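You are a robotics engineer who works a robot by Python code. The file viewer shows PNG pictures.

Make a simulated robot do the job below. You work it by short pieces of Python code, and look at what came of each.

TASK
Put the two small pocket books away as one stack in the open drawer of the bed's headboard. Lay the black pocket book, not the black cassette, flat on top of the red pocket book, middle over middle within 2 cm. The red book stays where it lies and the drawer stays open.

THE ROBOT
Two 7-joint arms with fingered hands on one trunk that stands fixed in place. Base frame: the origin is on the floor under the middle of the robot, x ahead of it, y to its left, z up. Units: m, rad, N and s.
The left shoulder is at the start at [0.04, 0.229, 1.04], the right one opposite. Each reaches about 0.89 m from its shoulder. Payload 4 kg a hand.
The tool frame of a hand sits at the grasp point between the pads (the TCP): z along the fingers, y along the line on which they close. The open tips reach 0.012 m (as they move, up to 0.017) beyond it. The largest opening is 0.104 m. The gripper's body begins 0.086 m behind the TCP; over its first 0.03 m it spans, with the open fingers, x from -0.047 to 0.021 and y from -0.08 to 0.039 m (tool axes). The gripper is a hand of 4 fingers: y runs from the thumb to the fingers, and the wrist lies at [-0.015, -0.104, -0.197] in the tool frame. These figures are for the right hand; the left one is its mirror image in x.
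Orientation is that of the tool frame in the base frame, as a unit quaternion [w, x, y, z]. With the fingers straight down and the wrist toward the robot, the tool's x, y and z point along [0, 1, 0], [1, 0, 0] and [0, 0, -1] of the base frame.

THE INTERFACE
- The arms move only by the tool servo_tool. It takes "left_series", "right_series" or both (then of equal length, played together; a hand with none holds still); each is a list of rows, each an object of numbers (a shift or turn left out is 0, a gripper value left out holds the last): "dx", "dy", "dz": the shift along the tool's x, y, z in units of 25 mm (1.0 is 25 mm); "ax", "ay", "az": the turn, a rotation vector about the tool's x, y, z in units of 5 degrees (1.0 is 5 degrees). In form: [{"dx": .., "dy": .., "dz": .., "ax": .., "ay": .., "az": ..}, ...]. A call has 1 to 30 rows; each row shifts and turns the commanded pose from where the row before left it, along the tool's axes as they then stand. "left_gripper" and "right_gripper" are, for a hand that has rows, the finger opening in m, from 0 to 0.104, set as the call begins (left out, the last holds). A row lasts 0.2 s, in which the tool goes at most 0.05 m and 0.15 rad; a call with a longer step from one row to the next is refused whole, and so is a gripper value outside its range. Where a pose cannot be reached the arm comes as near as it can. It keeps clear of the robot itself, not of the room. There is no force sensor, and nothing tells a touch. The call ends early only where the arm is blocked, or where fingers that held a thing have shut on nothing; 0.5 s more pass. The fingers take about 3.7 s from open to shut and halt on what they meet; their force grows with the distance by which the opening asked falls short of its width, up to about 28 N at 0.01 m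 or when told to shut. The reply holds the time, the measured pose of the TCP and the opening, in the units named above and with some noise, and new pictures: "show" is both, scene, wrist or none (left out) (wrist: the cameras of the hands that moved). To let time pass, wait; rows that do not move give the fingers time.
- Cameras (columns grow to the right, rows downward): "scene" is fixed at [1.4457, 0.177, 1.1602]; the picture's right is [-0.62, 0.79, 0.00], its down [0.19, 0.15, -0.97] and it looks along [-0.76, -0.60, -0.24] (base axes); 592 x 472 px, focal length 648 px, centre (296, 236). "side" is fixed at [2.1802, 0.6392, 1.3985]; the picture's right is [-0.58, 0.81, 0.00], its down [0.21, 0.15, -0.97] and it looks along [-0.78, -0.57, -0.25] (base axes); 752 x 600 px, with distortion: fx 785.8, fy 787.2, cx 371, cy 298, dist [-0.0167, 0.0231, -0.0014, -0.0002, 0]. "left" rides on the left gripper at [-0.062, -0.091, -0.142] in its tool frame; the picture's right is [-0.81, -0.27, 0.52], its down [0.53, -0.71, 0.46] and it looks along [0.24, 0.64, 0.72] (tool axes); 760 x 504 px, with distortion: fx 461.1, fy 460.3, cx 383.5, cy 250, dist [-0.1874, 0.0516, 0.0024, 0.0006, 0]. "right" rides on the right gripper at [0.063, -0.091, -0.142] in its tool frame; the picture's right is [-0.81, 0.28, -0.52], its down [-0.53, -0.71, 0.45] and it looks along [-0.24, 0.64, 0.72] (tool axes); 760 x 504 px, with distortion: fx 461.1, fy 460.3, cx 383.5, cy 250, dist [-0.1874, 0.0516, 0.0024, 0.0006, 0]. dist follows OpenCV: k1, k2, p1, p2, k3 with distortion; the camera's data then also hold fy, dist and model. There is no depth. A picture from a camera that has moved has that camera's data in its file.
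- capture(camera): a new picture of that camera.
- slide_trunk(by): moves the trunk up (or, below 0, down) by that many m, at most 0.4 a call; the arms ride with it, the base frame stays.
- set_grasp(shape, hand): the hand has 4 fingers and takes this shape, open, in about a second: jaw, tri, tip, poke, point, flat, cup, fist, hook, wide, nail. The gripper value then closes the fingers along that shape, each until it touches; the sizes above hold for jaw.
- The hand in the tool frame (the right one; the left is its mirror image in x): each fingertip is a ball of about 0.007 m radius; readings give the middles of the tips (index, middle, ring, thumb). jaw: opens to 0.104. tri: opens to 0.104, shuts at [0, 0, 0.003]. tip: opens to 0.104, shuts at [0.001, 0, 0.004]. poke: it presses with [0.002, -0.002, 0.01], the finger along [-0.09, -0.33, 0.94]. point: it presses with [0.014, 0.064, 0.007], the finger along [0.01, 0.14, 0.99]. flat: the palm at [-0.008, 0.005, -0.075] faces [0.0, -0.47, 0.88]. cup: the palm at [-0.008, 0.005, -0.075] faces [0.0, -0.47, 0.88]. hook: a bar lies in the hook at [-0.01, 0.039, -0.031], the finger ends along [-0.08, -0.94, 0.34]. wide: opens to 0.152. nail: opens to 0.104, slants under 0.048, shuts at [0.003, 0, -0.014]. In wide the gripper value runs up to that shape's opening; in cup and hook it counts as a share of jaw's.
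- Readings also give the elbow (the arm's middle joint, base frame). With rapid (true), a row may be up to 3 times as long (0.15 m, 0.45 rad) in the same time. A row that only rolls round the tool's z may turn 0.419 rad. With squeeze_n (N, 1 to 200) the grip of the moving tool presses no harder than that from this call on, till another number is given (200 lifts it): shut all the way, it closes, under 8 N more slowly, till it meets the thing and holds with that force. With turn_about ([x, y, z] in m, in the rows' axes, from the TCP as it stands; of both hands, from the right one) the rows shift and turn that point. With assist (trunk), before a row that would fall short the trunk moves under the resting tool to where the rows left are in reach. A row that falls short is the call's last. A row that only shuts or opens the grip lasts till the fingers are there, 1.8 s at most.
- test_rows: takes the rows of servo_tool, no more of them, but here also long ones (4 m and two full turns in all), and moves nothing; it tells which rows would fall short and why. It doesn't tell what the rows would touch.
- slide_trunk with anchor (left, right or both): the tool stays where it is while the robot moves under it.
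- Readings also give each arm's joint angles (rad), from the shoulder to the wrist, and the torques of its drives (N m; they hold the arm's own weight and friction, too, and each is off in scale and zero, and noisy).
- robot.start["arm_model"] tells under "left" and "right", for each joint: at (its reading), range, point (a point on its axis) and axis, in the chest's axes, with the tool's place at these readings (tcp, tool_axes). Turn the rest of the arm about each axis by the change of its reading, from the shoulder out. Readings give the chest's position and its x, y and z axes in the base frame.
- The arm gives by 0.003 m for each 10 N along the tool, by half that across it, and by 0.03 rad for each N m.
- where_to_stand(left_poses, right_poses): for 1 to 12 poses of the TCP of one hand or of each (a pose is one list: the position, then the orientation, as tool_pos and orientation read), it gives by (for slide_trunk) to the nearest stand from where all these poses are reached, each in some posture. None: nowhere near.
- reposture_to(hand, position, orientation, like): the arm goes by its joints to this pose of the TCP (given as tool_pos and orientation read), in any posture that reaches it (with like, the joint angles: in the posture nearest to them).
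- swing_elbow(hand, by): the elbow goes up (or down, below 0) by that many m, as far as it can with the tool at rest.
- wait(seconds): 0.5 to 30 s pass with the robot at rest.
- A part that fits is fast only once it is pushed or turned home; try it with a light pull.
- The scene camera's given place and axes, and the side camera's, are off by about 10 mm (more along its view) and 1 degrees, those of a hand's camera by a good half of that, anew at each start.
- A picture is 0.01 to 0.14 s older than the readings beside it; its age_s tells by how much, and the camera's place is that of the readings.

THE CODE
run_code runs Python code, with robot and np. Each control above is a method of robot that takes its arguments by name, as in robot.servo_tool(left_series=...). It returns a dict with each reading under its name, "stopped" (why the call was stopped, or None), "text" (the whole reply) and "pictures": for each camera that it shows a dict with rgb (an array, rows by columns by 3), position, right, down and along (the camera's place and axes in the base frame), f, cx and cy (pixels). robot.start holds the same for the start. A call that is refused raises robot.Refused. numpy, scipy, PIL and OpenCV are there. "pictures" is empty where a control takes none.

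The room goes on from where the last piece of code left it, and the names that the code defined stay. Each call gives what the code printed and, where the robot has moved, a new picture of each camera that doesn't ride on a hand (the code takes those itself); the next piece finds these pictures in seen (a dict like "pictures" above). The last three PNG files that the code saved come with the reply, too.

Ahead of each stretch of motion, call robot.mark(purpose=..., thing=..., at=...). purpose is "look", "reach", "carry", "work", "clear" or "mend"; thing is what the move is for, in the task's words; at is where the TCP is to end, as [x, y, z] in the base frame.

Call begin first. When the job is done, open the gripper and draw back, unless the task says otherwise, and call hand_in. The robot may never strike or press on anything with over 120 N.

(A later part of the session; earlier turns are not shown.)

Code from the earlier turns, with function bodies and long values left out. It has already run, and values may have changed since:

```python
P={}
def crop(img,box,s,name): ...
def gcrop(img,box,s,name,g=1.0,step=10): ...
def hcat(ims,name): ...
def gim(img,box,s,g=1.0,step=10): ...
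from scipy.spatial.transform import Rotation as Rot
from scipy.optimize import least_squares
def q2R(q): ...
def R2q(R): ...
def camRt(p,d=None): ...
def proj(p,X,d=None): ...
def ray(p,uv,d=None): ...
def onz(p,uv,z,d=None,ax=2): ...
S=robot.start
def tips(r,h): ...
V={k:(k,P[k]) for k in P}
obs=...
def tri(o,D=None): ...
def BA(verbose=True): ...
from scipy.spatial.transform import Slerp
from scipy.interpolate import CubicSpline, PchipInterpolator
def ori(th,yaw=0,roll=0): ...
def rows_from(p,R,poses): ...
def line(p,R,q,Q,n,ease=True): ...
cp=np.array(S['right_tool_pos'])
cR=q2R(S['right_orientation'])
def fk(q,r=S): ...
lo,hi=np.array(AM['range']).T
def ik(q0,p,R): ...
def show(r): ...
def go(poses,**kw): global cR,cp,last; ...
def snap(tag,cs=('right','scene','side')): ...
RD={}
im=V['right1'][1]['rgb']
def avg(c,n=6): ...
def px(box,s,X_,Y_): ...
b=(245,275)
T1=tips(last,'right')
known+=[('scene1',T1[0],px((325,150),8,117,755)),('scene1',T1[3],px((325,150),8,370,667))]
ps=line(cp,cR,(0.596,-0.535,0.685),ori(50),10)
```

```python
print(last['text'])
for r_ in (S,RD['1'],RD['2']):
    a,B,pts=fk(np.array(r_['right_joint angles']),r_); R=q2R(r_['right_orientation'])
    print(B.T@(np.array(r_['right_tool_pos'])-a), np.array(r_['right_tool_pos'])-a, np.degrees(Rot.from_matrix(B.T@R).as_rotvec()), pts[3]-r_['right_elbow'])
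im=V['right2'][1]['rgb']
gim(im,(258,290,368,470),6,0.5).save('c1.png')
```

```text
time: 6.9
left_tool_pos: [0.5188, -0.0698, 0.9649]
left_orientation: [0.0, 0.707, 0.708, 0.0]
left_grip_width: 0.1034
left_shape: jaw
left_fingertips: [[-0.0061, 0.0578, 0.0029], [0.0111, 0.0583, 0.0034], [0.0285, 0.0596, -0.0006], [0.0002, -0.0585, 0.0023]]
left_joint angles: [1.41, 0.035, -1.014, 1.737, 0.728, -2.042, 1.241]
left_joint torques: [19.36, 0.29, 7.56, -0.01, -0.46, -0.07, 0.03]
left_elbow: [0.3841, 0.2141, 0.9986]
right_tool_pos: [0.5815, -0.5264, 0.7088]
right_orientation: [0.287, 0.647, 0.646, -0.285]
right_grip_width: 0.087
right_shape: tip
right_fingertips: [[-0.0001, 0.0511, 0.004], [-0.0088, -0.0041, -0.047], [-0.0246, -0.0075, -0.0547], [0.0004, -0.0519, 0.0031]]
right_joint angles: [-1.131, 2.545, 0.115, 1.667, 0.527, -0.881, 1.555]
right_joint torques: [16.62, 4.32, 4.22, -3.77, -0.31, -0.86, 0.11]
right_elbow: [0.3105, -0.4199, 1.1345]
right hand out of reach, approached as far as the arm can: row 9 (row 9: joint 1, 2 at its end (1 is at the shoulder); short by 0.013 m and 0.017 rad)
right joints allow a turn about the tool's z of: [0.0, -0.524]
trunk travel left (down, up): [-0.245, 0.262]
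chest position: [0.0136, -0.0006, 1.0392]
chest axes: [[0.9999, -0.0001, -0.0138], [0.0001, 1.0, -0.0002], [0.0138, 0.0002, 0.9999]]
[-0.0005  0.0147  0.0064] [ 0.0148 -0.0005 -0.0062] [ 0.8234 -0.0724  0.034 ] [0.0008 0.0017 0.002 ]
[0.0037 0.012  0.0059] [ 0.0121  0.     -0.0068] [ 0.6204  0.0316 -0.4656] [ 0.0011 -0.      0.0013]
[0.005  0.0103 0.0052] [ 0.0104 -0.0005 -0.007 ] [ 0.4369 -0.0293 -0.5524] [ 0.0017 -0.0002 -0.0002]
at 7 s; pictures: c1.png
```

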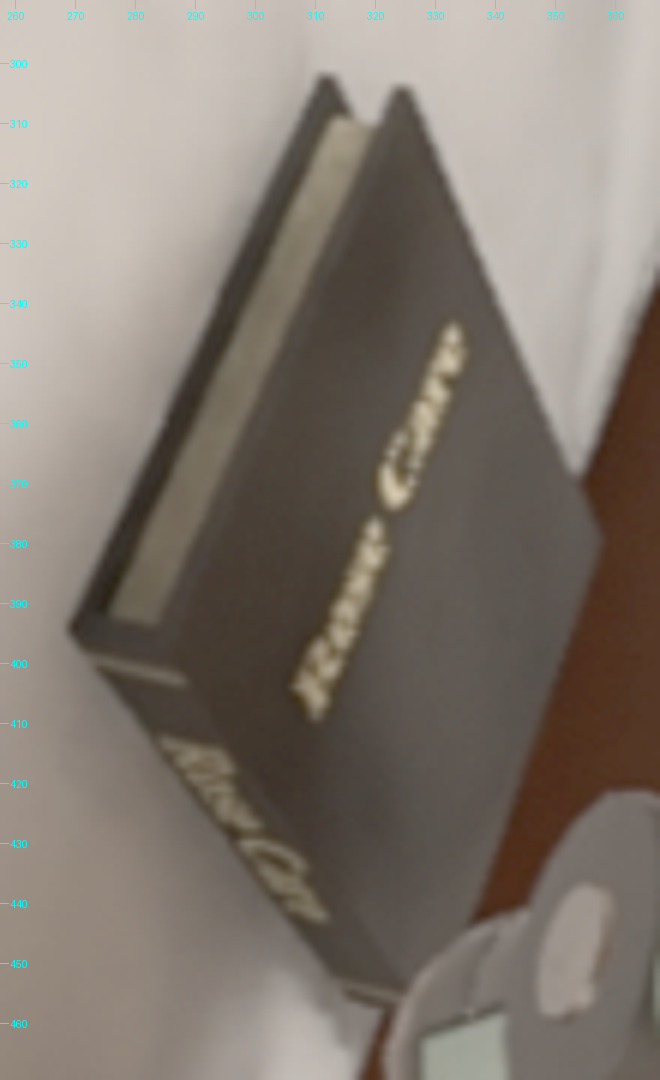

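```python
b=(258,290)
obs['bk_pp']['right2']=px(b,6,409,87); obs['bk_ppb']['right2']=px(b,6,321,74); obs['bk_mpb']['right2']=px(b,6,66,628); obs['bk_mp']['right2']=px(b,6,168,648); obs['bk_pm']['right2']=px(b,6,603,540)
obs['bk_mp']['right1']=px((245,275),8,135,510)
obs['fr_bp']['right2']=(1036/2-.5,236/2-.5); obs['fr_tp']['right2']=(1229/2-.5,242/2-.5)
T2=tips(last,'right'); known+=[('scene2',T2[0],px((210,220),6,388,672)),('right2',T2[0],(826/2-.5,505/2-.5))]
D,X=BA()
cp=np.array(last['right_tool_pos']); cR=q2R(last['right_orientation'])
qn=np.array(last['right_joint angles'])
def ik2(q0,p,R,ez,r=last):
    def f(q):
        a,B,pts=fk(q,r); return np.r_[(a+[.011,0,-.007]-p)*100,Rot.from_matrix(B@R.T).as_rotvec()*30,(pts[3][2]-ez)*50]
    s=least_squares(f,q0); return s.x,fk(s.x,r)[2][3]
for nm,p,R in [('now',cp,cR),('grasp',np.array([.595,-.593,.649]),ori(50)),('out',np.array([.59,-.47,.68]),ori(50))]:
    q=qn.copy()
    for ez in [1.13,1.1,1.07,1.04,1.0]:
        q,e=ik2(q,p,R,ez); print(nm,ez,q,e)
```

```text
cost 31.751290917385028 118
scene [-0.011  -0.0016 -0.0023 -0.0073 -0.0015 -0.    ]
side [-0.0022 -0.0052  0.0073 -0.0209  0.0079 -0.0171]
left [ 0.0042  0.0018 -0.0061 -0.0016  0.0089  0.0039]
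right [-0.0028 -0.0023 -0.0039 -0.0046  0.002   0.0021]
hubA [ 0.7819 -0.3663  0.6515] [0.0014 0.0011 0.001 ] {'left': [0.1, 0.1], 'right': [-0.6, -0.1], 'scene': [-0.1, -0.1], 'side': [-0.1, 0.1], 'right1': [0.2, -0.0]}
hubB [ 0.7819 -0.4083  0.651 ] [0.0014 0.0011 0.001 ] {'left': [0.2, -0.2], 'right': [-0.7, 0.1], 'scene': [0.1, 0.1], 'side': [-0.3, -0.2], 'right1': [0.2, -0.1]}
labC [ 0.8077 -0.3418  0.6513] [0.0015 0.0012 0.0011] {'left': [-0.0, 0.1], 'right': [-0.4, 0.0], 'scene': [-0.1, 0.1], 'side': [-0.1, -0.3]}
labD [ 0.8069 -0.4326  0.6509] [0.0014 0.0012 0.0011] {'left': [0.0, 0.2], 'right': [-0.9, -0.4], 'scene': [-0.1, -0.1], 'side': [-0.4, -0.4], 'right1': [-0.4, 0.1]}
bk_pp [ 0.6259 -0.5719  0.6495] [0.001  0.0012 0.0009] {'scene': [-0.2, -0.4], 'right': [-0.6, -0.0], 'side': [0.2, -0.0], 'right1': [1.2, 0.5], 'right2': [-0.7, -0.4]}
bk_mp [ 0.5668 -0.5716  0.6502] [0.001  0.0012 0.0009] {'scene': [-0.2, -0.1], 'right': [-0.6, 0.7], 'side': [0.3, 0.0], 'right1': [1.2, -0.8], 'right2': [-0.4, 0.1]}
red_pm [ 0.578  -0.7538  0.7666] [0.0014 0.0017 0.0012] {'scene': [0.1, -0.3], 'right': [-0.6, 0.1], 'side': [-0.5, 0.0]}
red_mm [ 0.5109 -0.7379  0.766 ] [0.0014 0.0017 0.0013] {'scene': [-0.1, 0.2], 'right': [0.7, -0.1], 'side': [0.5, 0.3]}
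fr_tp [ 0.8383 -0.5766  0.8186] [0.0013 0.0011 0.001 ] {'scene': [-0.1, 0.7], 'side': [0.4, 0.7], 'right1': [1.3, 0.6], 'right2': [0.7, 0.0]}
fr_bp [ 0.8381 -0.5765  0.7404] [0.0014 0.0012 0.0009] {'scene': [0.2, 0.1], 'side': [-0.3, 0.0], 'right1': [0.2, 1.6], 'right2': [0.2, -1.0]}
fr_tm [ 0.4701 -0.5702  0.8218] [0.0575 0.0424 0.0198] {'scene': [-0.0, 0.1], 'side': [0.0, -0.1]}
fr_bm [ 0.4631 -0.5741  0.7421] [0.0011 0.0014 0.0011] {'scene': [0.4, 0.0], 'side': [-0.2, 0.4], 'right1': [0.4, 0.1]}
bk_pm [ 0.6253 -0.6598  0.6498] [0.0011 0.0015 0.001 ] {'right1': [0.3, -0.4], 'scene': [-0.1, -0.4], 'right2': [-0.6, 0.0]}
bk_mm [ 0.5658 -0.6596  0.6494] [0.0013 0.0017 0.0014] {'right1': [0.6, 0.1], 'scene': [0.3, 0.4]}
bk_ppb [ 0.6257 -0.5718  0.6406] [0.0011 0.0012 0.001 ] {'right1': [0.5, 0.5], 'scene': [-0.0, -0.0], 'right': [-0.6, -0.2], 'right2': [-0.1, -0.1]}
bk_mpb [ 0.5662 -0.5712  0.641 ] [0.001  0.0013 0.001 ] {'right1': [1.2, -0.5], 'scene': [-0.0, 0.2], 'right': [-0.8, 0.0], 'right2': [-0.3, 0.4]}
[[-0.2, 1.0], [1.0, -0.2], [1.1, -0.4], [-0.1, 0.3], [-0.3, 0.8], [0.4, -0.4], [0.6, -0.1], [0.1, 0.0], [-0.4, 0.6], [-0.0, -1.2], [0.2, -0.5], [-0.1, -0.1], [0.3, -0.7], [0.3, -0.4], [-0.7, 0.3], [-2.8, -0.3], [-2.0, -1.9], [-1.5, 0.3], [-0.1, 0.3], [-0.4, -0.0], [-1.0, -0.5], [4.7, 0.1]]
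now 1.13 [-1.136   2.5032  0.161   1.6643  0.5341 -0.8959  1.4856] [ 0.3059 -0.4308  1.13  ]
now 1.1 [-1.2065  2.3201  0.3984  1.6643  0.4913 -0.9976  1.264 ] [ 0.277  -0.4736  1.1   ]
now 1.07 [-1.3166  2.1957  0.6258  1.6643  0.4447 -1.0675  1.1035] [ 0.255  -0.4984  1.07  ]
now 1.04 [-1.4695  2.1057  0.8761  1.6644  0.3963 -1.1218  0.967 ] [ 0.2364 -0.5139  1.04  ]
now 1.0 [-1.7413  2.034   1.2627  1.6644  0.3295 -1.1789  0.8029] [ 0.2154 -0.5247  1.    ]
grasp 1.13 [-1.3165  2.6831 -0.114   1.4149  0.4429 -0.6632  1.8552] [ 0.3448 -0.385   1.0875]
grasp 1.1 [-1.3397  2.6828 -0.1033  1.3896  0.4516 -0.6659  1.847 ] [ 0.3459 -0.3848  1.0804]
grasp 1.07 [-1.3861  2.8161 -0.2627  1.3667  0.4495 -0.6028  2.062 ] [ 0.3634 -0.3471  1.07  ]
grasp 1.04 [-1.4949  3.0529 -0.585   1.3666  0.3436 -0.4908  2.5653] [ 0.3822 -0.2767  1.04  ]
grasp 1.0 [-1.6267  3.2045 -0.8492  1.3665  0.1676 -0.4342  3.0415] [ 0.3832 -0.2307  1.    ]
out 1.13 [-1.2273  2.9293 -0.0748  1.6464  0.6829 -0.8187  1.8492] [ 0.3666 -0.3043  1.1241]
out 1.1 [-1.2706  2.5965  0.2858  1.6415  0.5897 -1.0399  1.4842] [ 0.334  -0.4007  1.1   ]
out 1.07 [-1.3612  2.4264  0.5281  1.6416  0.5065 -1.1448  1.2914] [ 0.3094 -0.4438  1.07  ]
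out 1.04 [-1.4799  2.3125  0.7557  1.6416  0.4314 -1.2145  1.143 ] [ 0.2888 -0.4694  1.04  ]
out 1.0 [-1.6817  2.2133  1.0767  1.6416  0.3354 -1.2805  0.9711] [ 0.2645 -0.4892  1.    ]
at 7 s; pictures: none, as the robot has not moved
```

```python
def ik3(q0,p,R,dz):
    r=dict(last); r['chest position']=np.array(last['chest position'])+[0,0,dz]
    def f(q):
        a,B,pts=fk(q,r); return np.r_[(a+[.011,0,-.007]-p)*300,Rot.from_matrix(B@R.T).as_rotvec()*100,((q[0]-lo[0])-(hi[1]-q[1])*.5)*1]
    s=least_squares(f,q0); return s.x,fk(s.x,r)[2][3]
for dz in [-.08,-.1,-.12,-.15]:
  for nm,p,R in [('grasp',np.array([.596,-.593,.649]),ori(50)),('out',np.array([.59,-.47,.665]),ori(50)),('up',np.array([.57,-.47,.87]),ori(45)),('over',np.array([.56,-.64,.86]),ori(40,-13)),('place',np.array([.56,-.675,.775]),ori(40,-13))]:
    print(dz,nm,*ik3(qn,p,R,dz))
gim(P['left']['rgb'],(0,0,760,504),2,0.6,50).save('c1.png')
gim(V['side2'][1]['rgb'],(380,200,752,600),3,0.7,20).save('c2.png')
```

```text
-0.08 grasp [-1.1121  2.486   0.0594  1.5201  0.5232 -0.7399  1.4497] [ 0.299  -0.438   1.0537]
-0.08 out [-1.1144  2.4905  0.3476  1.7496  0.6345 -1.0904  1.3069] [ 0.304  -0.43    1.0574]
-0.08 up [-0.9013  2.0644  0.9236  1.8965  0.8613 -1.4022  0.5845] [ 0.1959 -0.5213  1.0598]
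-0.08 over [-0.8345  1.9308  0.798   1.5344  0.9276 -1.2063  0.4053] [ 0.159  -0.5442  1.0391]
-0.08 place [-0.8585  1.9788  0.5168  1.4583  0.9001 -0.9441  0.5783] [ 0.1709 -0.5397  1.038 ]
-0.1 grasp [-1.0637  2.3892  0.1545  1.5492  0.5465 -0.7871  1.2834] [ 0.277  -0.4614  1.0369]
-0.1 out [-1.0845  2.4308  0.4058  1.775   0.6423 -1.1262  1.2189] [ 0.2905 -0.4451  1.0405]
-0.1 up [-0.8991  2.0599  0.9793  1.8823  0.8854 -1.4328  0.5341] [ 0.1944 -0.5217  1.041 ]
-0.1 over [-0.8343  1.9303  0.8545  1.5198  0.9414 -1.2429  0.3567] [ 0.1588 -0.5438  1.0207]
-0.1 place [-0.8468  1.9553  0.5807  1.4597  0.9129 -0.992   0.5101] [ 0.165  -0.5425  1.0164]
-0.12 grasp [-1.0234  2.3086  0.2363  1.5744  0.5702 -0.8298  1.1413] [ 0.2575 -0.4795  1.0176]
-0.12 out [-1.0578  2.3773  0.4619  1.7968  0.6533 -1.1602  1.1356] [ 0.278  -0.458   1.0225]
-0.12 up [-0.8986  2.0591  1.0353  1.8644  0.9078 -1.4632  0.4855] [ 0.1939 -0.5214  1.0225]
-0.12 over [-0.836   1.9337  0.9107  1.5013  0.954  -1.2783  0.3101] [ 0.1596 -0.543   1.0029]
-0.12 place [-0.8384  1.9386  0.6422  1.4572  0.9259 -1.0368  0.4482] [ 0.1608 -0.5443  0.9957]
-0.15 grasp [-0.9745  2.2108  0.3445  1.605   0.607  -0.8892  0.9594] [ 0.2329 -0.4996  0.986 ]
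-0.15 out [-1.0233  2.3083  0.5437  1.8227  0.6751 -1.2086  1.0189] [ 0.261  -0.4738  0.994 ]
-0.15 up [-0.9012  2.0641  1.1197  1.8307  0.9376 -1.5086  0.4149] [ 0.1948 -0.5199  0.9955]
-0.15 over [-0.8418  1.9454  0.9951  1.4664  0.97   -1.3293  0.2426] [ 0.1625 -0.5407  0.9771]
-0.15 place [-0.8313  1.9244  0.7313  1.4463  0.9456 -1.0995  0.3645] [ 0.1572 -0.5456  0.9662]
at 7 s; pictures: c1.png, c2.png
```

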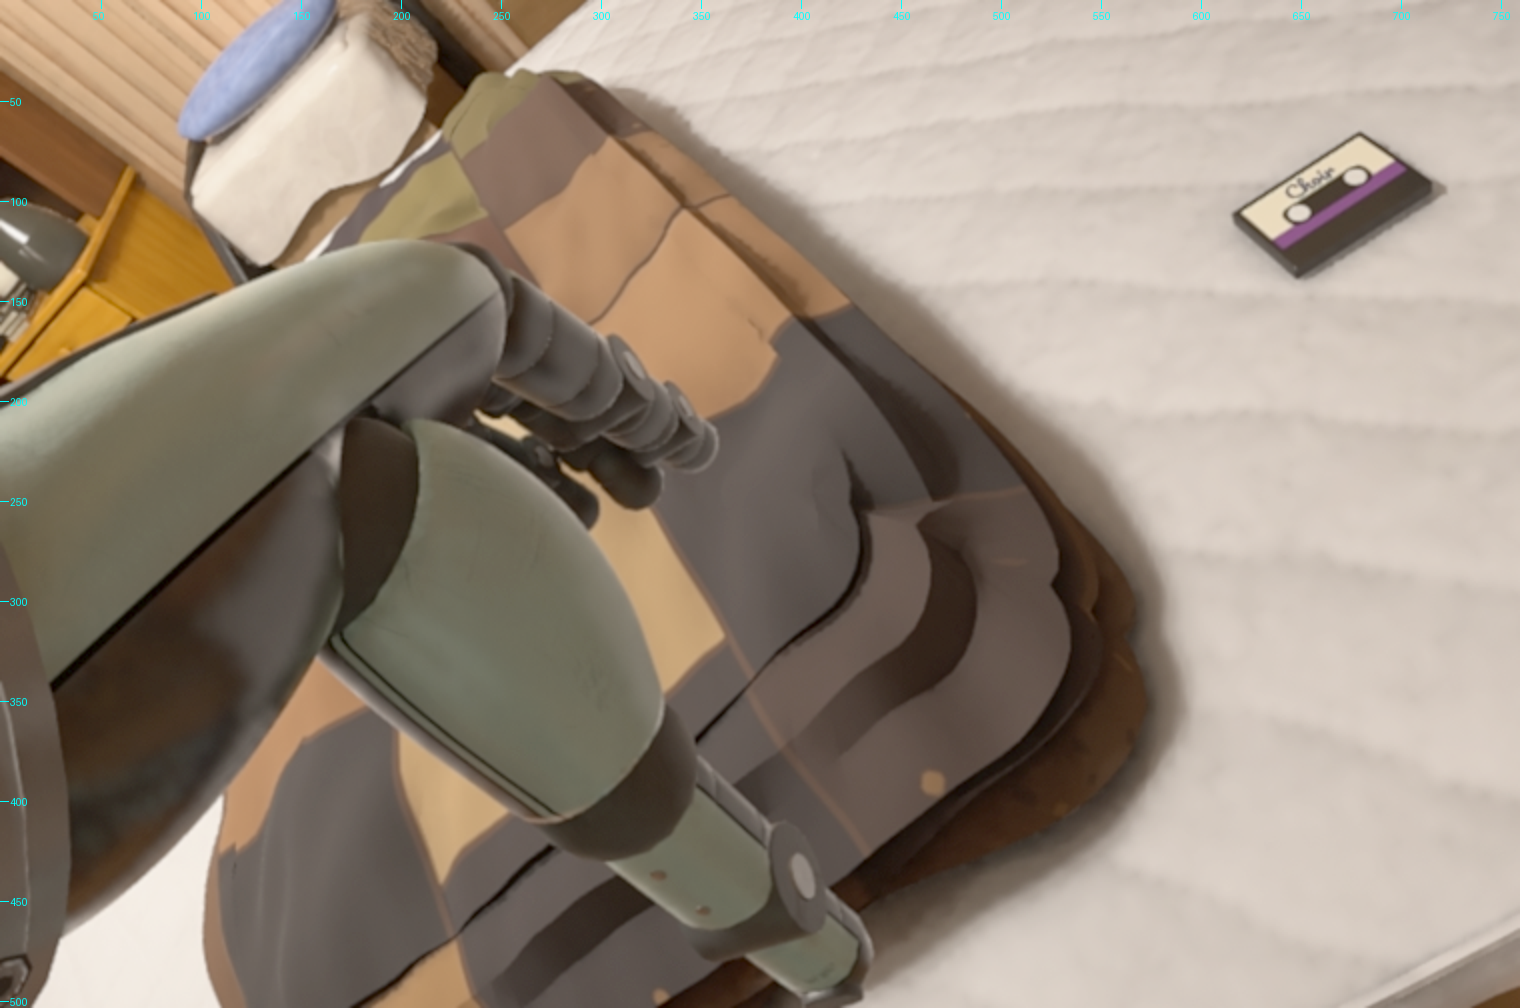

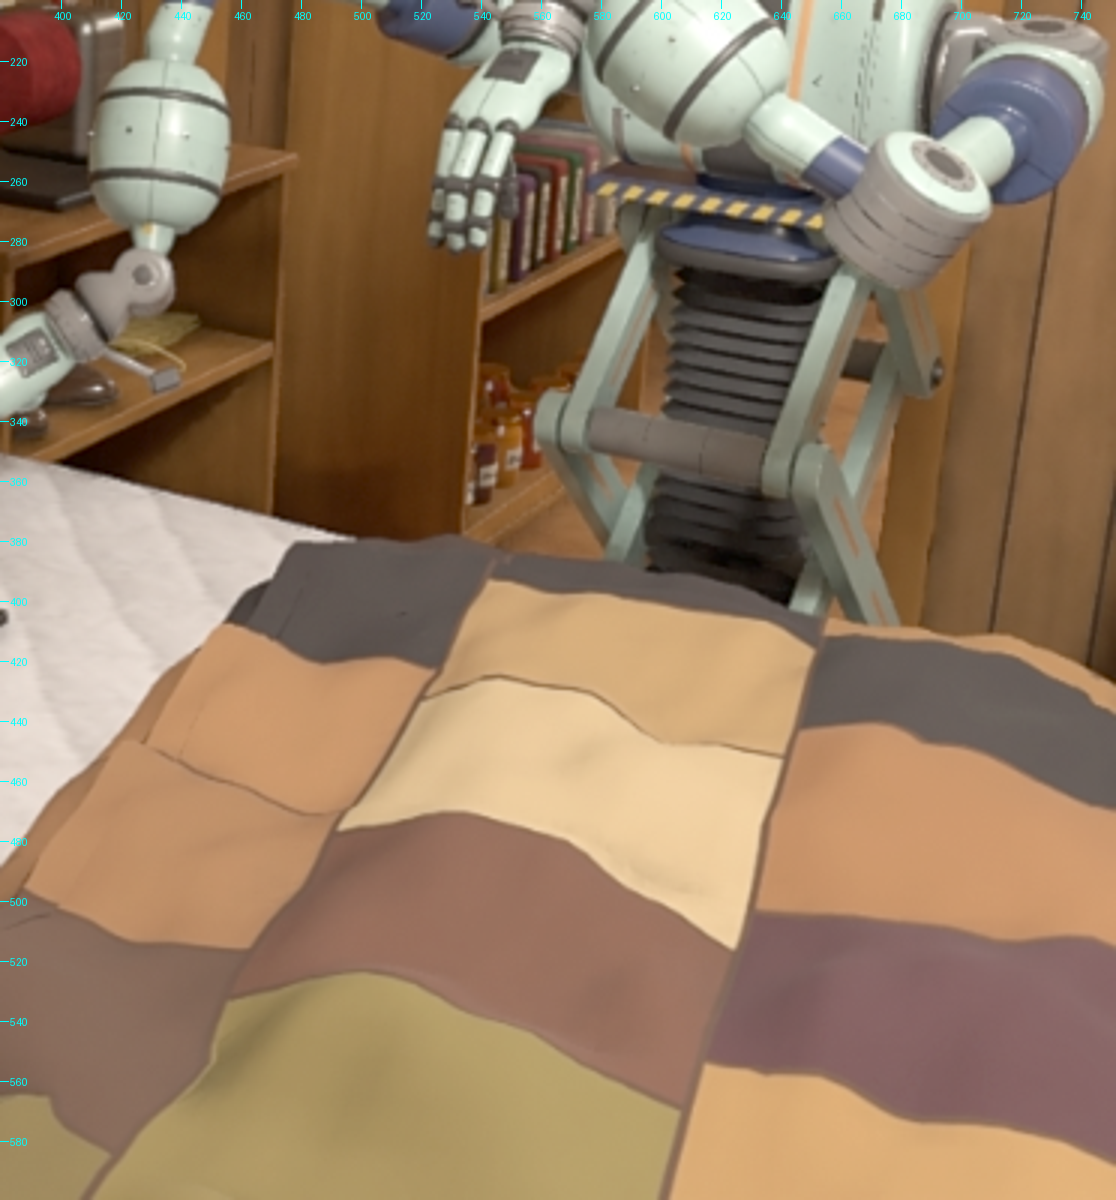

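```python
bl=tri({'left':(362,318),'side':(543.3,393.3)},D); print('blanket',bl)
assert bl[2]<0.79
robot.mark(purpose='reach',thing='black pocket book',at=[0.596,-0.593,0.649])
last=robot.slide_trunk(by=-0.12,anchor='right'); show(last); print(last['text'])
cp=np.array(last['right_tool_pos']); cR=q2R(last['right_orientation'])
way=line(cp,cR,(0.596,-0.592,0.651),ori(50),6)+[((0.596,-0.49,0.67),ori(50)),((0.58,-0.47,0.87),ori(45)),((0.56,-0.64,0.86),ori(40,-13)),((0.56,-0.675,0.776),ori(40,-13))]
print(robot.test_rows(right_series=rows_from(cp,cR,way))['text'])
```

```text
blanket [0.6774 0.031  0.7483]
stopped None t 9.3
pos [ 0.5802 -0.525   0.7085] err [-0.0013  0.0014 -0.0003] rot err deg [0. 0. 0.] grip 0.087
tips tool [[-0.0001, 0.0511, 0.004], [-0.0088, -0.0041, -0.047], [-0.0246, -0.0075, -0.0547], [0.0004, -0.0519, 0.0031]]
tips base [[0.6313, -0.528, 0.706], [0.576, -0.4961, 0.7466], [0.5725, -0.5011, 0.7635], [0.5283, -0.527, 0.706]]
q [-0.777, 2.546, 0.031, 1.803, 0.73, -0.819, 1.312] tau [15.06, 6.78, 4.65, -4.97, -0.54, -0.76, 0.28] elbow [0.2633, -0.4227, 1.1023] chest [0.0134, 0.0016, 0.9186]
time: 9.3
left_tool_pos: [0.5183, -0.0687, 0.8458]
left_orientation: [0.0, 0.707, 0.708, 0.0]
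left_grip_width: 0.1034
left_shape: jaw
left_fingertips: [[-0.0061, 0.0578, 0.0029], [0.0111, 0.0583, 0.0034], [0.0285, 0.0596, -0.0006], [0.0002, -0.0585, 0.0023]]
left_joint angles: [1.415, 0.035, -1.014, 1.73, 0.733, -2.039, 1.239]
left_joint torques: [18.97, 0.73, 7.21, -0.04, -0.6, 0.17, -0.06]
left_elbow: [0.3851, 0.2145, 0.8837]
right_tool_pos: [0.5802, -0.525, 0.7085]
right_orientation: [0.287, 0.647, 0.646, -0.285]
right_grip_width: 0.087
right_shape: tip
right_fingertips: [[-0.0001, 0.0511, 0.004], [-0.0088, -0.0041, -0.047], [-0.0246, -0.0075, -0.0547], [0.0004, -0.0519, 0.0031]]
right_joint angles: [-0.777, 2.546, 0.031, 1.803, 0.73, -0.819, 1.312]
right_joint torques: [15.06, 6.78, 4.65, -4.97, -0.54, -0.76, 0.28]
right_elbow: [0.2633, -0.4227, 1.1023]
trunk travel left (down, up): [-0.125, 0.382]
chest position: [0.0134, 0.0016, 0.9186]
chest axes: [[0.9999, 0.0, -0.0136], [0.0, 1.0, 0.0], [0.0136, 0.0, 0.9999]]
every row is in reach
right fingertips at the last pose, as now bent (base frame): [[0.61, -0.69, 0.773], [0.562, -0.652, 0.818], [0.558, -0.658, 0.834], [0.51, -0.666, 0.774]]
at 9 s; pictures: scene, side
```

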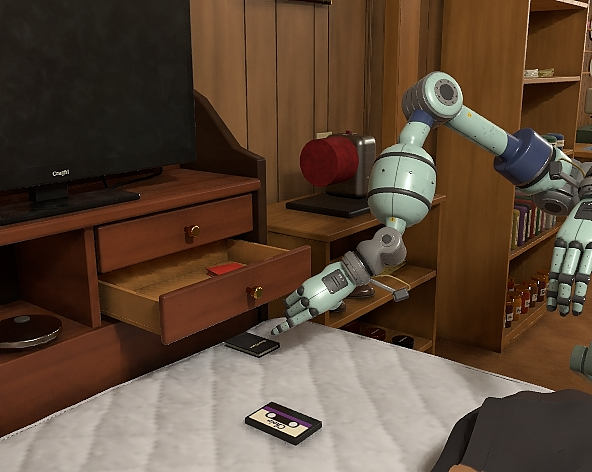

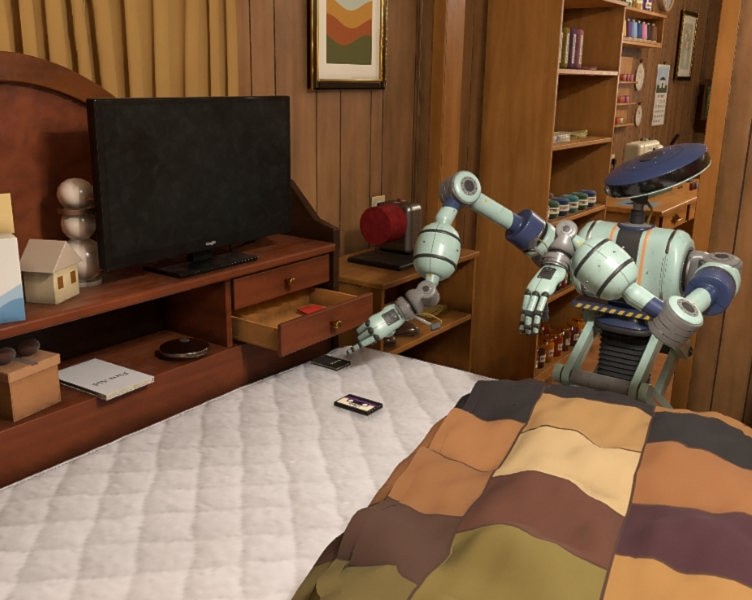

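```python
cp=np.array([0.581,-0.5257,0.7087])
def curve(pts,Rs,n):
    pts=np.array([cp]+[np.array(p,float) for p in pts]); Rs=[cR]+list(Rs)
    d=np.r_[0,np.cumsum(np.linalg.norm(np.diff(pts,axis=0),axis=1))]; d/=d[-1]
    f=PchipInterpolator(d,pts); sl=Slerp(d,Rot.from_matrix(Rs))
    s=np.arange(1,n+1)/n; s=np.minimum(0.4*s+0.6*(3*s**2-2*s**3),1)
    return [(f(u),sl(u).as_matrix()) for u in s]
def sgo(ps,**kw):
    t=robot.test_rows(right_series=rows_from(cp,cR,ps))['text']; print(t)
    assert t.startswith('every row'); return go(ps,**kw)
robot.mark(purpose='reach',thing='black pocket book',at=[0.596,-0.593,0.651])
r=sgo(curve([(0.593,-0.552,0.676),(0.5965,-0.590,0.6555)],[ori(50),ori(50)],8),right_gripper=0.078)
snap('3'); gim(V['right3'][1]['rgb'],(230,150,630,504),3,0.6,20).save('c1.png')
gim(V['scene3'][1]['rgb'],(200,260,340,380),9,0.7).save('c2.png')
```

```text
every row is in reach
right fingertips at the last pose, as now bent (base frame): [[0.647, -0.593, 0.653], [0.592, -0.56, 0.693], [0.589, -0.564, 0.71], [0.544, -0.592, 0.654]]
stopped None t 11.2
pos [ 0.5968 -0.5897  0.6564] err [0.0003 0.0003 0.0009] rot err deg [ 0.3139  0.2596 -0.2105] grip 0.0776
tips tool [[-0.0003, 0.0458, 0.0044], [-0.0088, -0.0041, -0.047], [-0.0246, -0.0075, -0.0547], [0.0002, -0.0467, 0.0031]]
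tips base [[0.6426, -0.5934, 0.6536], [0.593, -0.5595, 0.6935], [0.5896, -0.5639, 0.7106], [0.5501, -0.5918, 0.6545]]
q [-1.005, 2.297, 0.255, 1.583, 0.585, -0.843, 1.115] tau [15.52, 6.65, 6.36, -4.13, -0.53, -0.56, 0.15] elbow [0.2553, -0.4808, 1.0198] chest [0.0135, 0.0015, 0.9187]
at 11 s; pictures: scene, side, c1.png, c2.png
```

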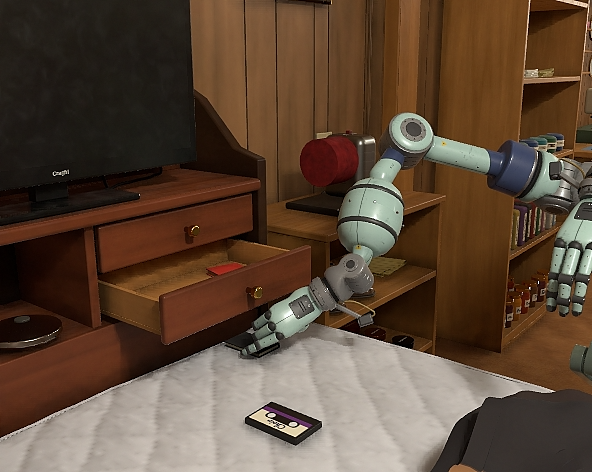

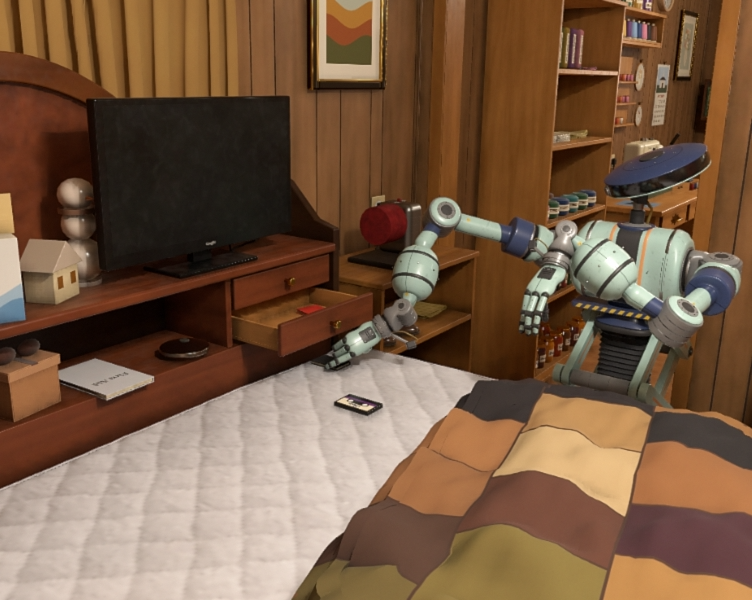

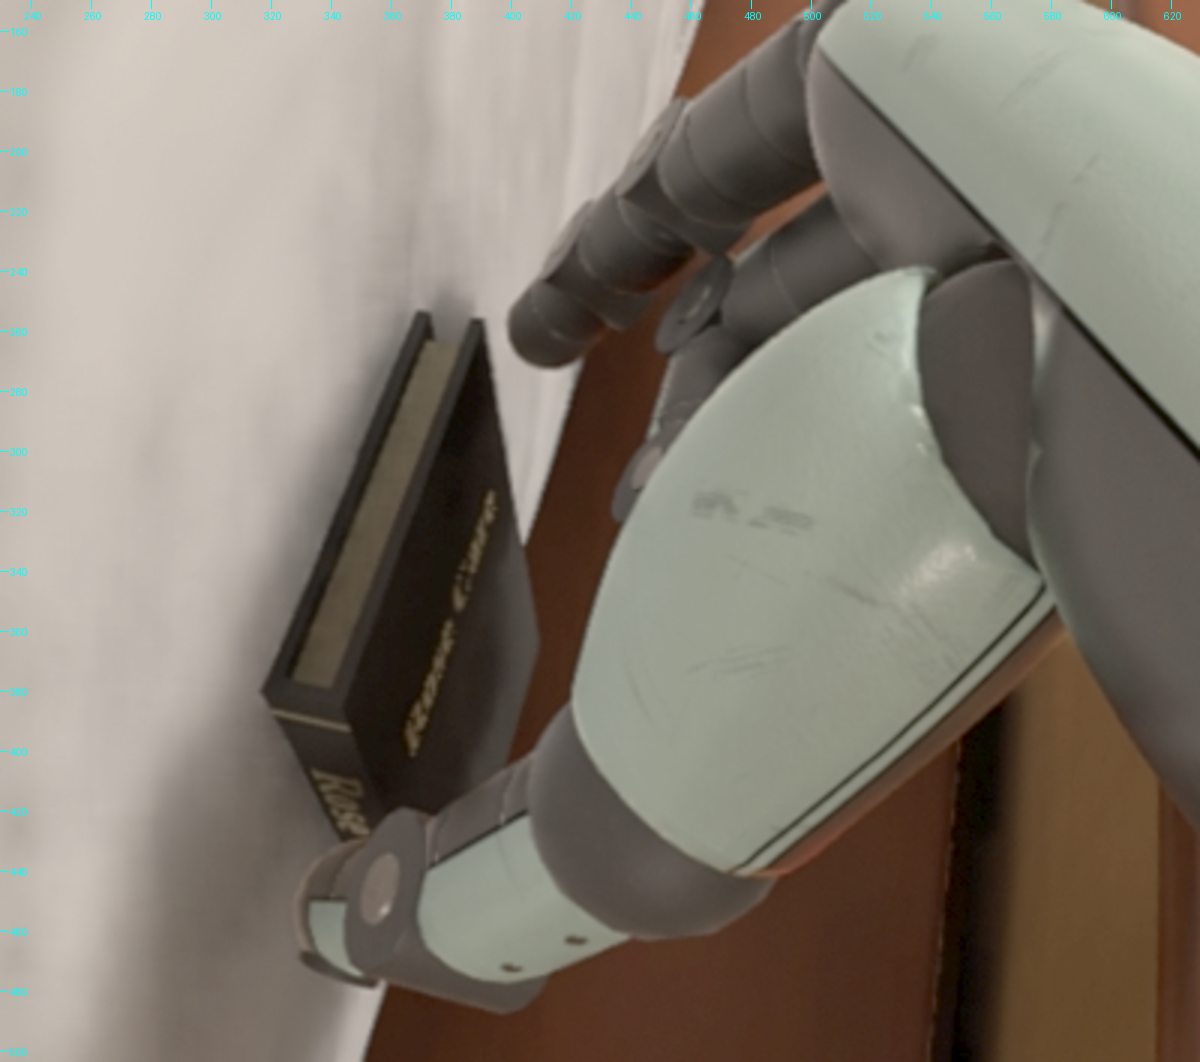

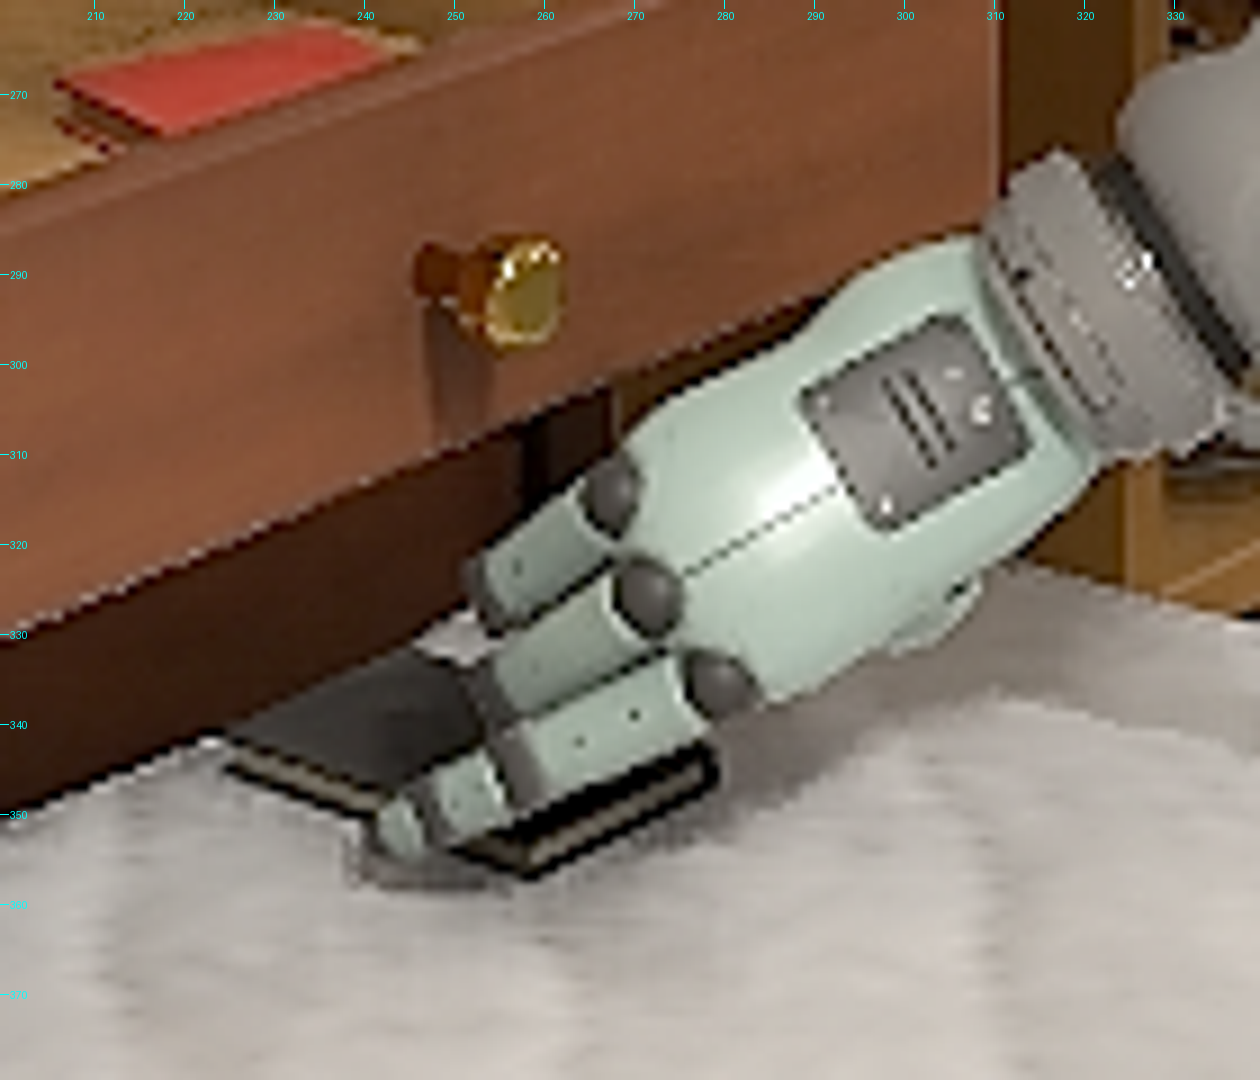

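```python
b=(230,150)
obs['bk_pp']['right3']=px(b,3,484,320); obs['bk_ppb']['right3']=px(b,3,418,311); obs['bk_mpb']['right3']=px(b,3,262,691); obs['bk_mp']['right3']=px(b,3,345,708); obs['bk_pm']['right3']=px(b,3,540,640)
T3=tips(last,'right'); known+=[('scene3',T3[0],px((200,260),9,402,828)),('right3',T3[0],px(b,3,548,327))]
D,X=BA()
print(T3)
```

```text
cost 36.721693354901895 132
scene [-0.0118 -0.0022 -0.0025 -0.0076 -0.0009  0.0013]
side [-0.0032 -0.0057  0.0069 -0.021   0.0082 -0.0159]
left [ 0.0042  0.0015 -0.0065 -0.0012  0.009   0.0036]
right [-0.0031 -0.0015 -0.0026 -0.0027  0.0039  0.0023]
hubA [ 0.7822 -0.367   0.6519] [0.0013 0.001  0.001 ] {'left': [0.1, 0.1], 'right': [-0.7, 0.1], 'scene': [-0.1, -0.2], 'side': [-0.1, 0.1], 'right1': [0.1, -0.2]}
hubB [ 0.7822 -0.409   0.6514] [0.0012 0.001  0.001 ] {'left': [0.2, -0.2], 'right': [-0.9, 0.2], 'scene': [0.0, 0.1], 'side': [-0.3, -0.2], 'right1': [0.1, -0.2]}
labC [ 0.8081 -0.3424  0.6516] [0.0014 0.0011 0.0011] {'left': [-0.0, 0.0], 'right': [-0.6, 0.1], 'scene': [-0.1, 0.1], 'side': [-0.1, -0.3]}
labD [ 0.8072 -0.4333  0.6514] [0.0013 0.0011 0.001 ] {'left': [0.0, 0.2], 'right': [-1.0, -0.2], 'scene': [-0.2, -0.1], 'side': [-0.5, -0.4], 'right1': [-0.4, 0.0]}
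bk_pp [ 0.626  -0.5722  0.6502] [0.0009 0.001  0.0007] {'scene': [-0.1, -0.6], 'right': [-0.6, 0.2], 'side': [0.2, -0.2], 'right1': [1.2, 0.7], 'right2': [0.2, -0.4], 'right3': [-0.7, -0.2]}
bk_mp [ 0.5671 -0.5717  0.6509] [0.0008 0.0011 0.0007] {'scene': [-0.2, -0.3], 'right': [-0.7, 0.8], 'side': [0.3, -0.1], 'right1': [1.0, -0.8], 'right2': [0.4, -0.0], 'right3': [-0.5, 0.1]}
red_pm [ 0.5784 -0.7536  0.7672] [0.0013 0.0015 0.0012] {'scene': [0.2, -0.3], 'right': [-0.4, 0.0], 'side': [-0.4, 0.1]}
red_mm [ 0.5113 -0.7376  0.7665] [0.0013 0.0015 0.0012] {'scene': [-0.1, 0.2], 'right': [0.9, -0.1], 'side': [0.6, 0.3]}
fr_tp [ 0.8384 -0.5771  0.8188] [0.0013 0.001  0.0009] {'scene': [-0.1, 0.9], 'side': [0.4, 0.8], 'right1': [1.3, 0.8], 'right2': [1.0, -0.0]}
fr_bp [ 0.8382 -0.577   0.7407] [0.0013 0.0011 0.0009] {'scene': [0.2, 0.2], 'side': [-0.3, 0.1], 'right1': [0.1, 1.9], 'right2': [0.5, -0.9]}
fr_tm [ 0.4693 -0.571   0.8218] [0.0579 0.0426 0.02  ] {'scene': [-0.0, 0.1], 'side': [0.0, -0.1]}
fr_bm [ 0.4637 -0.5739  0.7426] [0.001  0.0013 0.0011] {'scene': [0.4, -0.0], 'side': [-0.2, 0.5], 'right1': [0.3, 0.1]}
bk_pm [ 0.6262 -0.6594  0.6504] [0.0009 0.0013 0.0007] {'right1': [0.2, -0.9], 'scene': [-0.0, -0.3], 'right2': [-0.0, -0.9], 'right3': [-0.3, 1.1]}
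bk_mm [ 0.5664 -0.6596  0.6501] [0.0012 0.0016 0.0013] {'right1': [0.6, 0.1], 'scene': [0.2, 0.4]}
bk_ppb [ 0.626  -0.5722  0.641 ] [0.0009 0.001  0.0007] {'right1': [0.3, 0.6], 'scene': [-0.0, -0.0], 'right': [-0.7, 0.0], 'right2': [0.2, -0.3], 'right3': [-0.1, 0.0]}
bk_mpb [ 0.5667 -0.5714  0.6414] [0.0008 0.0012 0.0008] {'right1': [0.9, -0.6], 'scene': [-0.0, 0.2], 'right': [-1.0, 0.1], 'right2': [0.0, -0.2], 'right3': [-0.1, 0.4]}
[[-0.3, 1.1], [1.0, -0.2], [1.0, -0.3], [-0.2, 0.3], [-0.3, 0.8], [0.4, -0.4], [0.6, -0.1], [0.1, 0.0], [-0.3, 0.6], [0.1, -1.2], [0.3, -0.5], [0.0, -0.1], [0.4, -0.7], [0.4, -0.5], [-0.7, 0.2], [-2.9, -1.3], [-1.9, -2.7], [-1.2, -0.4], [-0.1, 0.4], [-0.4, 0.0], [-0.7, -0.3], [4.7, -0.8], [-0.3, -0.5], [-0.0, 3.4]]
[[ 0.6426 -0.5934  0.6536]
 [ 0.593  -0.5595  0.6935]
 [ 0.5896 -0.5639  0.7106]
 [ 0.5501 -0.5918  0.6545]]
at 11 s; pictures: none, as the robot has not moved
```

```python
robot.mark(purpose='reach',thing='black pocket book',at=[0.5965,-0.594,0.650])
r=go(line(cp,cR,(0.5965,-0.594,0.6493),ori(50),3))
print(r['text'][-420:])
if tips(r,'right')[[0,3],2].max()<0.6503:
    r=go([(cp,cR)],right_gripper=0.0,squeeze_n=14)
    print(r['text'])
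snap('4'); gim(V['right4'][1]['rgb'],(230,150,630,504),3,0.6,20).save('c1.png')
gim(V['scene4'][1]['rgb'],(200,260,340,380),9,0.7).save('c2.png')
```

```text
stopped None t 12.3
pos [ 0.5973 -0.5931  0.6486] err [ 0.0008  0.0009 -0.0007] rot err deg [ 0.2403  0.1861 -0.1762] grip 0.0777
tips tool [[-0.0003, 0.0458, 0.0044], [-0.0088, -0.0041, -0.047], [-0.0246, -0.0075, -0.0547], [0.0002, -0.0467, 0.0031]]
tips base [[0.6431, -0.5968, 0.6458], [0.5934, -0.5629, 0.6857], [0.5901, -0.5672, 0.7027], [0.5506, -0.5952, 0.6466]]
q [-1.03, 2.293, 0.26, 1.564, 0.567, -0.834, 1.127] tau [14.5, 6.37, 6.0, -3.75, -0.38, -0.38, 0.21] elbow [0.2582, -0.4814, 1.0134] chest [0.0132, 0.0017, 0.9187]
 0.0031]]
right_joint angles: [-1.03, 2.293, 0.26, 1.564, 0.567, -0.834, 1.127]
right_joint torques: [14.5, 6.37, 6.0, -3.75, -0.38, -0.38, 0.21]
right_elbow: [0.2582, -0.4814, 1.0134]
right joints allow a turn about the tool's z of: [0.524, -0.524]
trunk travel left (down, up): [-0.125, 0.382]
chest position: [0.0132, 0.0017, 0.9187]
chest axes: [[0.9999, 0.0, -0.0134], [0.0, 1.0, -0.0001], [0.0134, 0.0001, 0.9999]]
stopped None t 14.4
pos [ 0.5975 -0.5927  0.6486] err [ 0.001   0.0013 -0.0007] rot err deg [ 0.2403  0.0392 -0.1077] grip 0.0537
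tips tool [[-0.001, 0.0339, 0.0042], [-0.009, -0.0028, -0.0531], [-0.0254, -0.0066, -0.0611], [-0.0014, -0.0347, 0.003]]
tips base [[0.6314, -0.5966, 0.6466], [0.5948, -0.558, 0.6898], [0.591, -0.5625, 0.7075], [0.5628, -0.5958, 0.6478]]
q [-1.03, 2.293, 0.262, 1.566, 0.565, -0.834, 1.127] tau [14.65, 5.42, 5.15, -3.66, -0.11, -0.41, 0.2] elbow [0.2582, -0.4814, 1.0134] chest [0.0132, 0.0018, 0.9187]
time: 14.4
left_tool_pos: [0.5173, -0.0693, 0.8448]
left_orientation: [0.0, 0.707, 0.708, 0.0]
left_grip_width: 0.1034
left_shape: jaw
left_fingertips: [[-0.0061, 0.0578, 0.0029], [0.0111, 0.0583, 0.0034], [0.0285, 0.0596, -0.0006], [0.0002, -0.0585, 0.0023]]
left_joint angles: [1.415, 0.037, -1.016, 1.73, 0.731, -2.039, 1.239]
left_joint torques: [19.47, -0.01, 7.71, 0.4, -0.56, -0.01, 0.02]
left_elbow: [0.3857, 0.2157, 0.8793]
right_tool_pos: [0.5975, -0.5927, 0.6486]
right_orientation: [0.297, 0.642, 0.641, -0.298]
right_grip_width: 0.0537
right_shape: tip
right_fingertips: [[-0.001, 0.0339, 0.0042], [-0.009, -0.0028, -0.0531], [-0.0254, -0.0066, -0.0611], [-0.0014, -0.0347, 0.003]]
right_joint angles: [-1.03, 2.293, 0.262, 1.566, 0.565, -0.834, 1.127]
right_joint torques: [14.65, 5.42, 5.15, -3.66, -0.11, -0.41, 0.2]
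right_elbow: [0.2582, -0.4814, 1.0134]
right joints allow a turn about the tool's z of: [0.524, -0.524]
trunk travel left (down, up): [-0.125, 0.382]
chest position: [0.0132, 0.0018, 0.9187]
chest axes: [[0.9999, 0.0, -0.0134], [0.0, 1.0, -0.0002], [0.0134, 0.0002, 0.9999]]
at 14 s; pictures: scene, side, c1.png, c2.png
```

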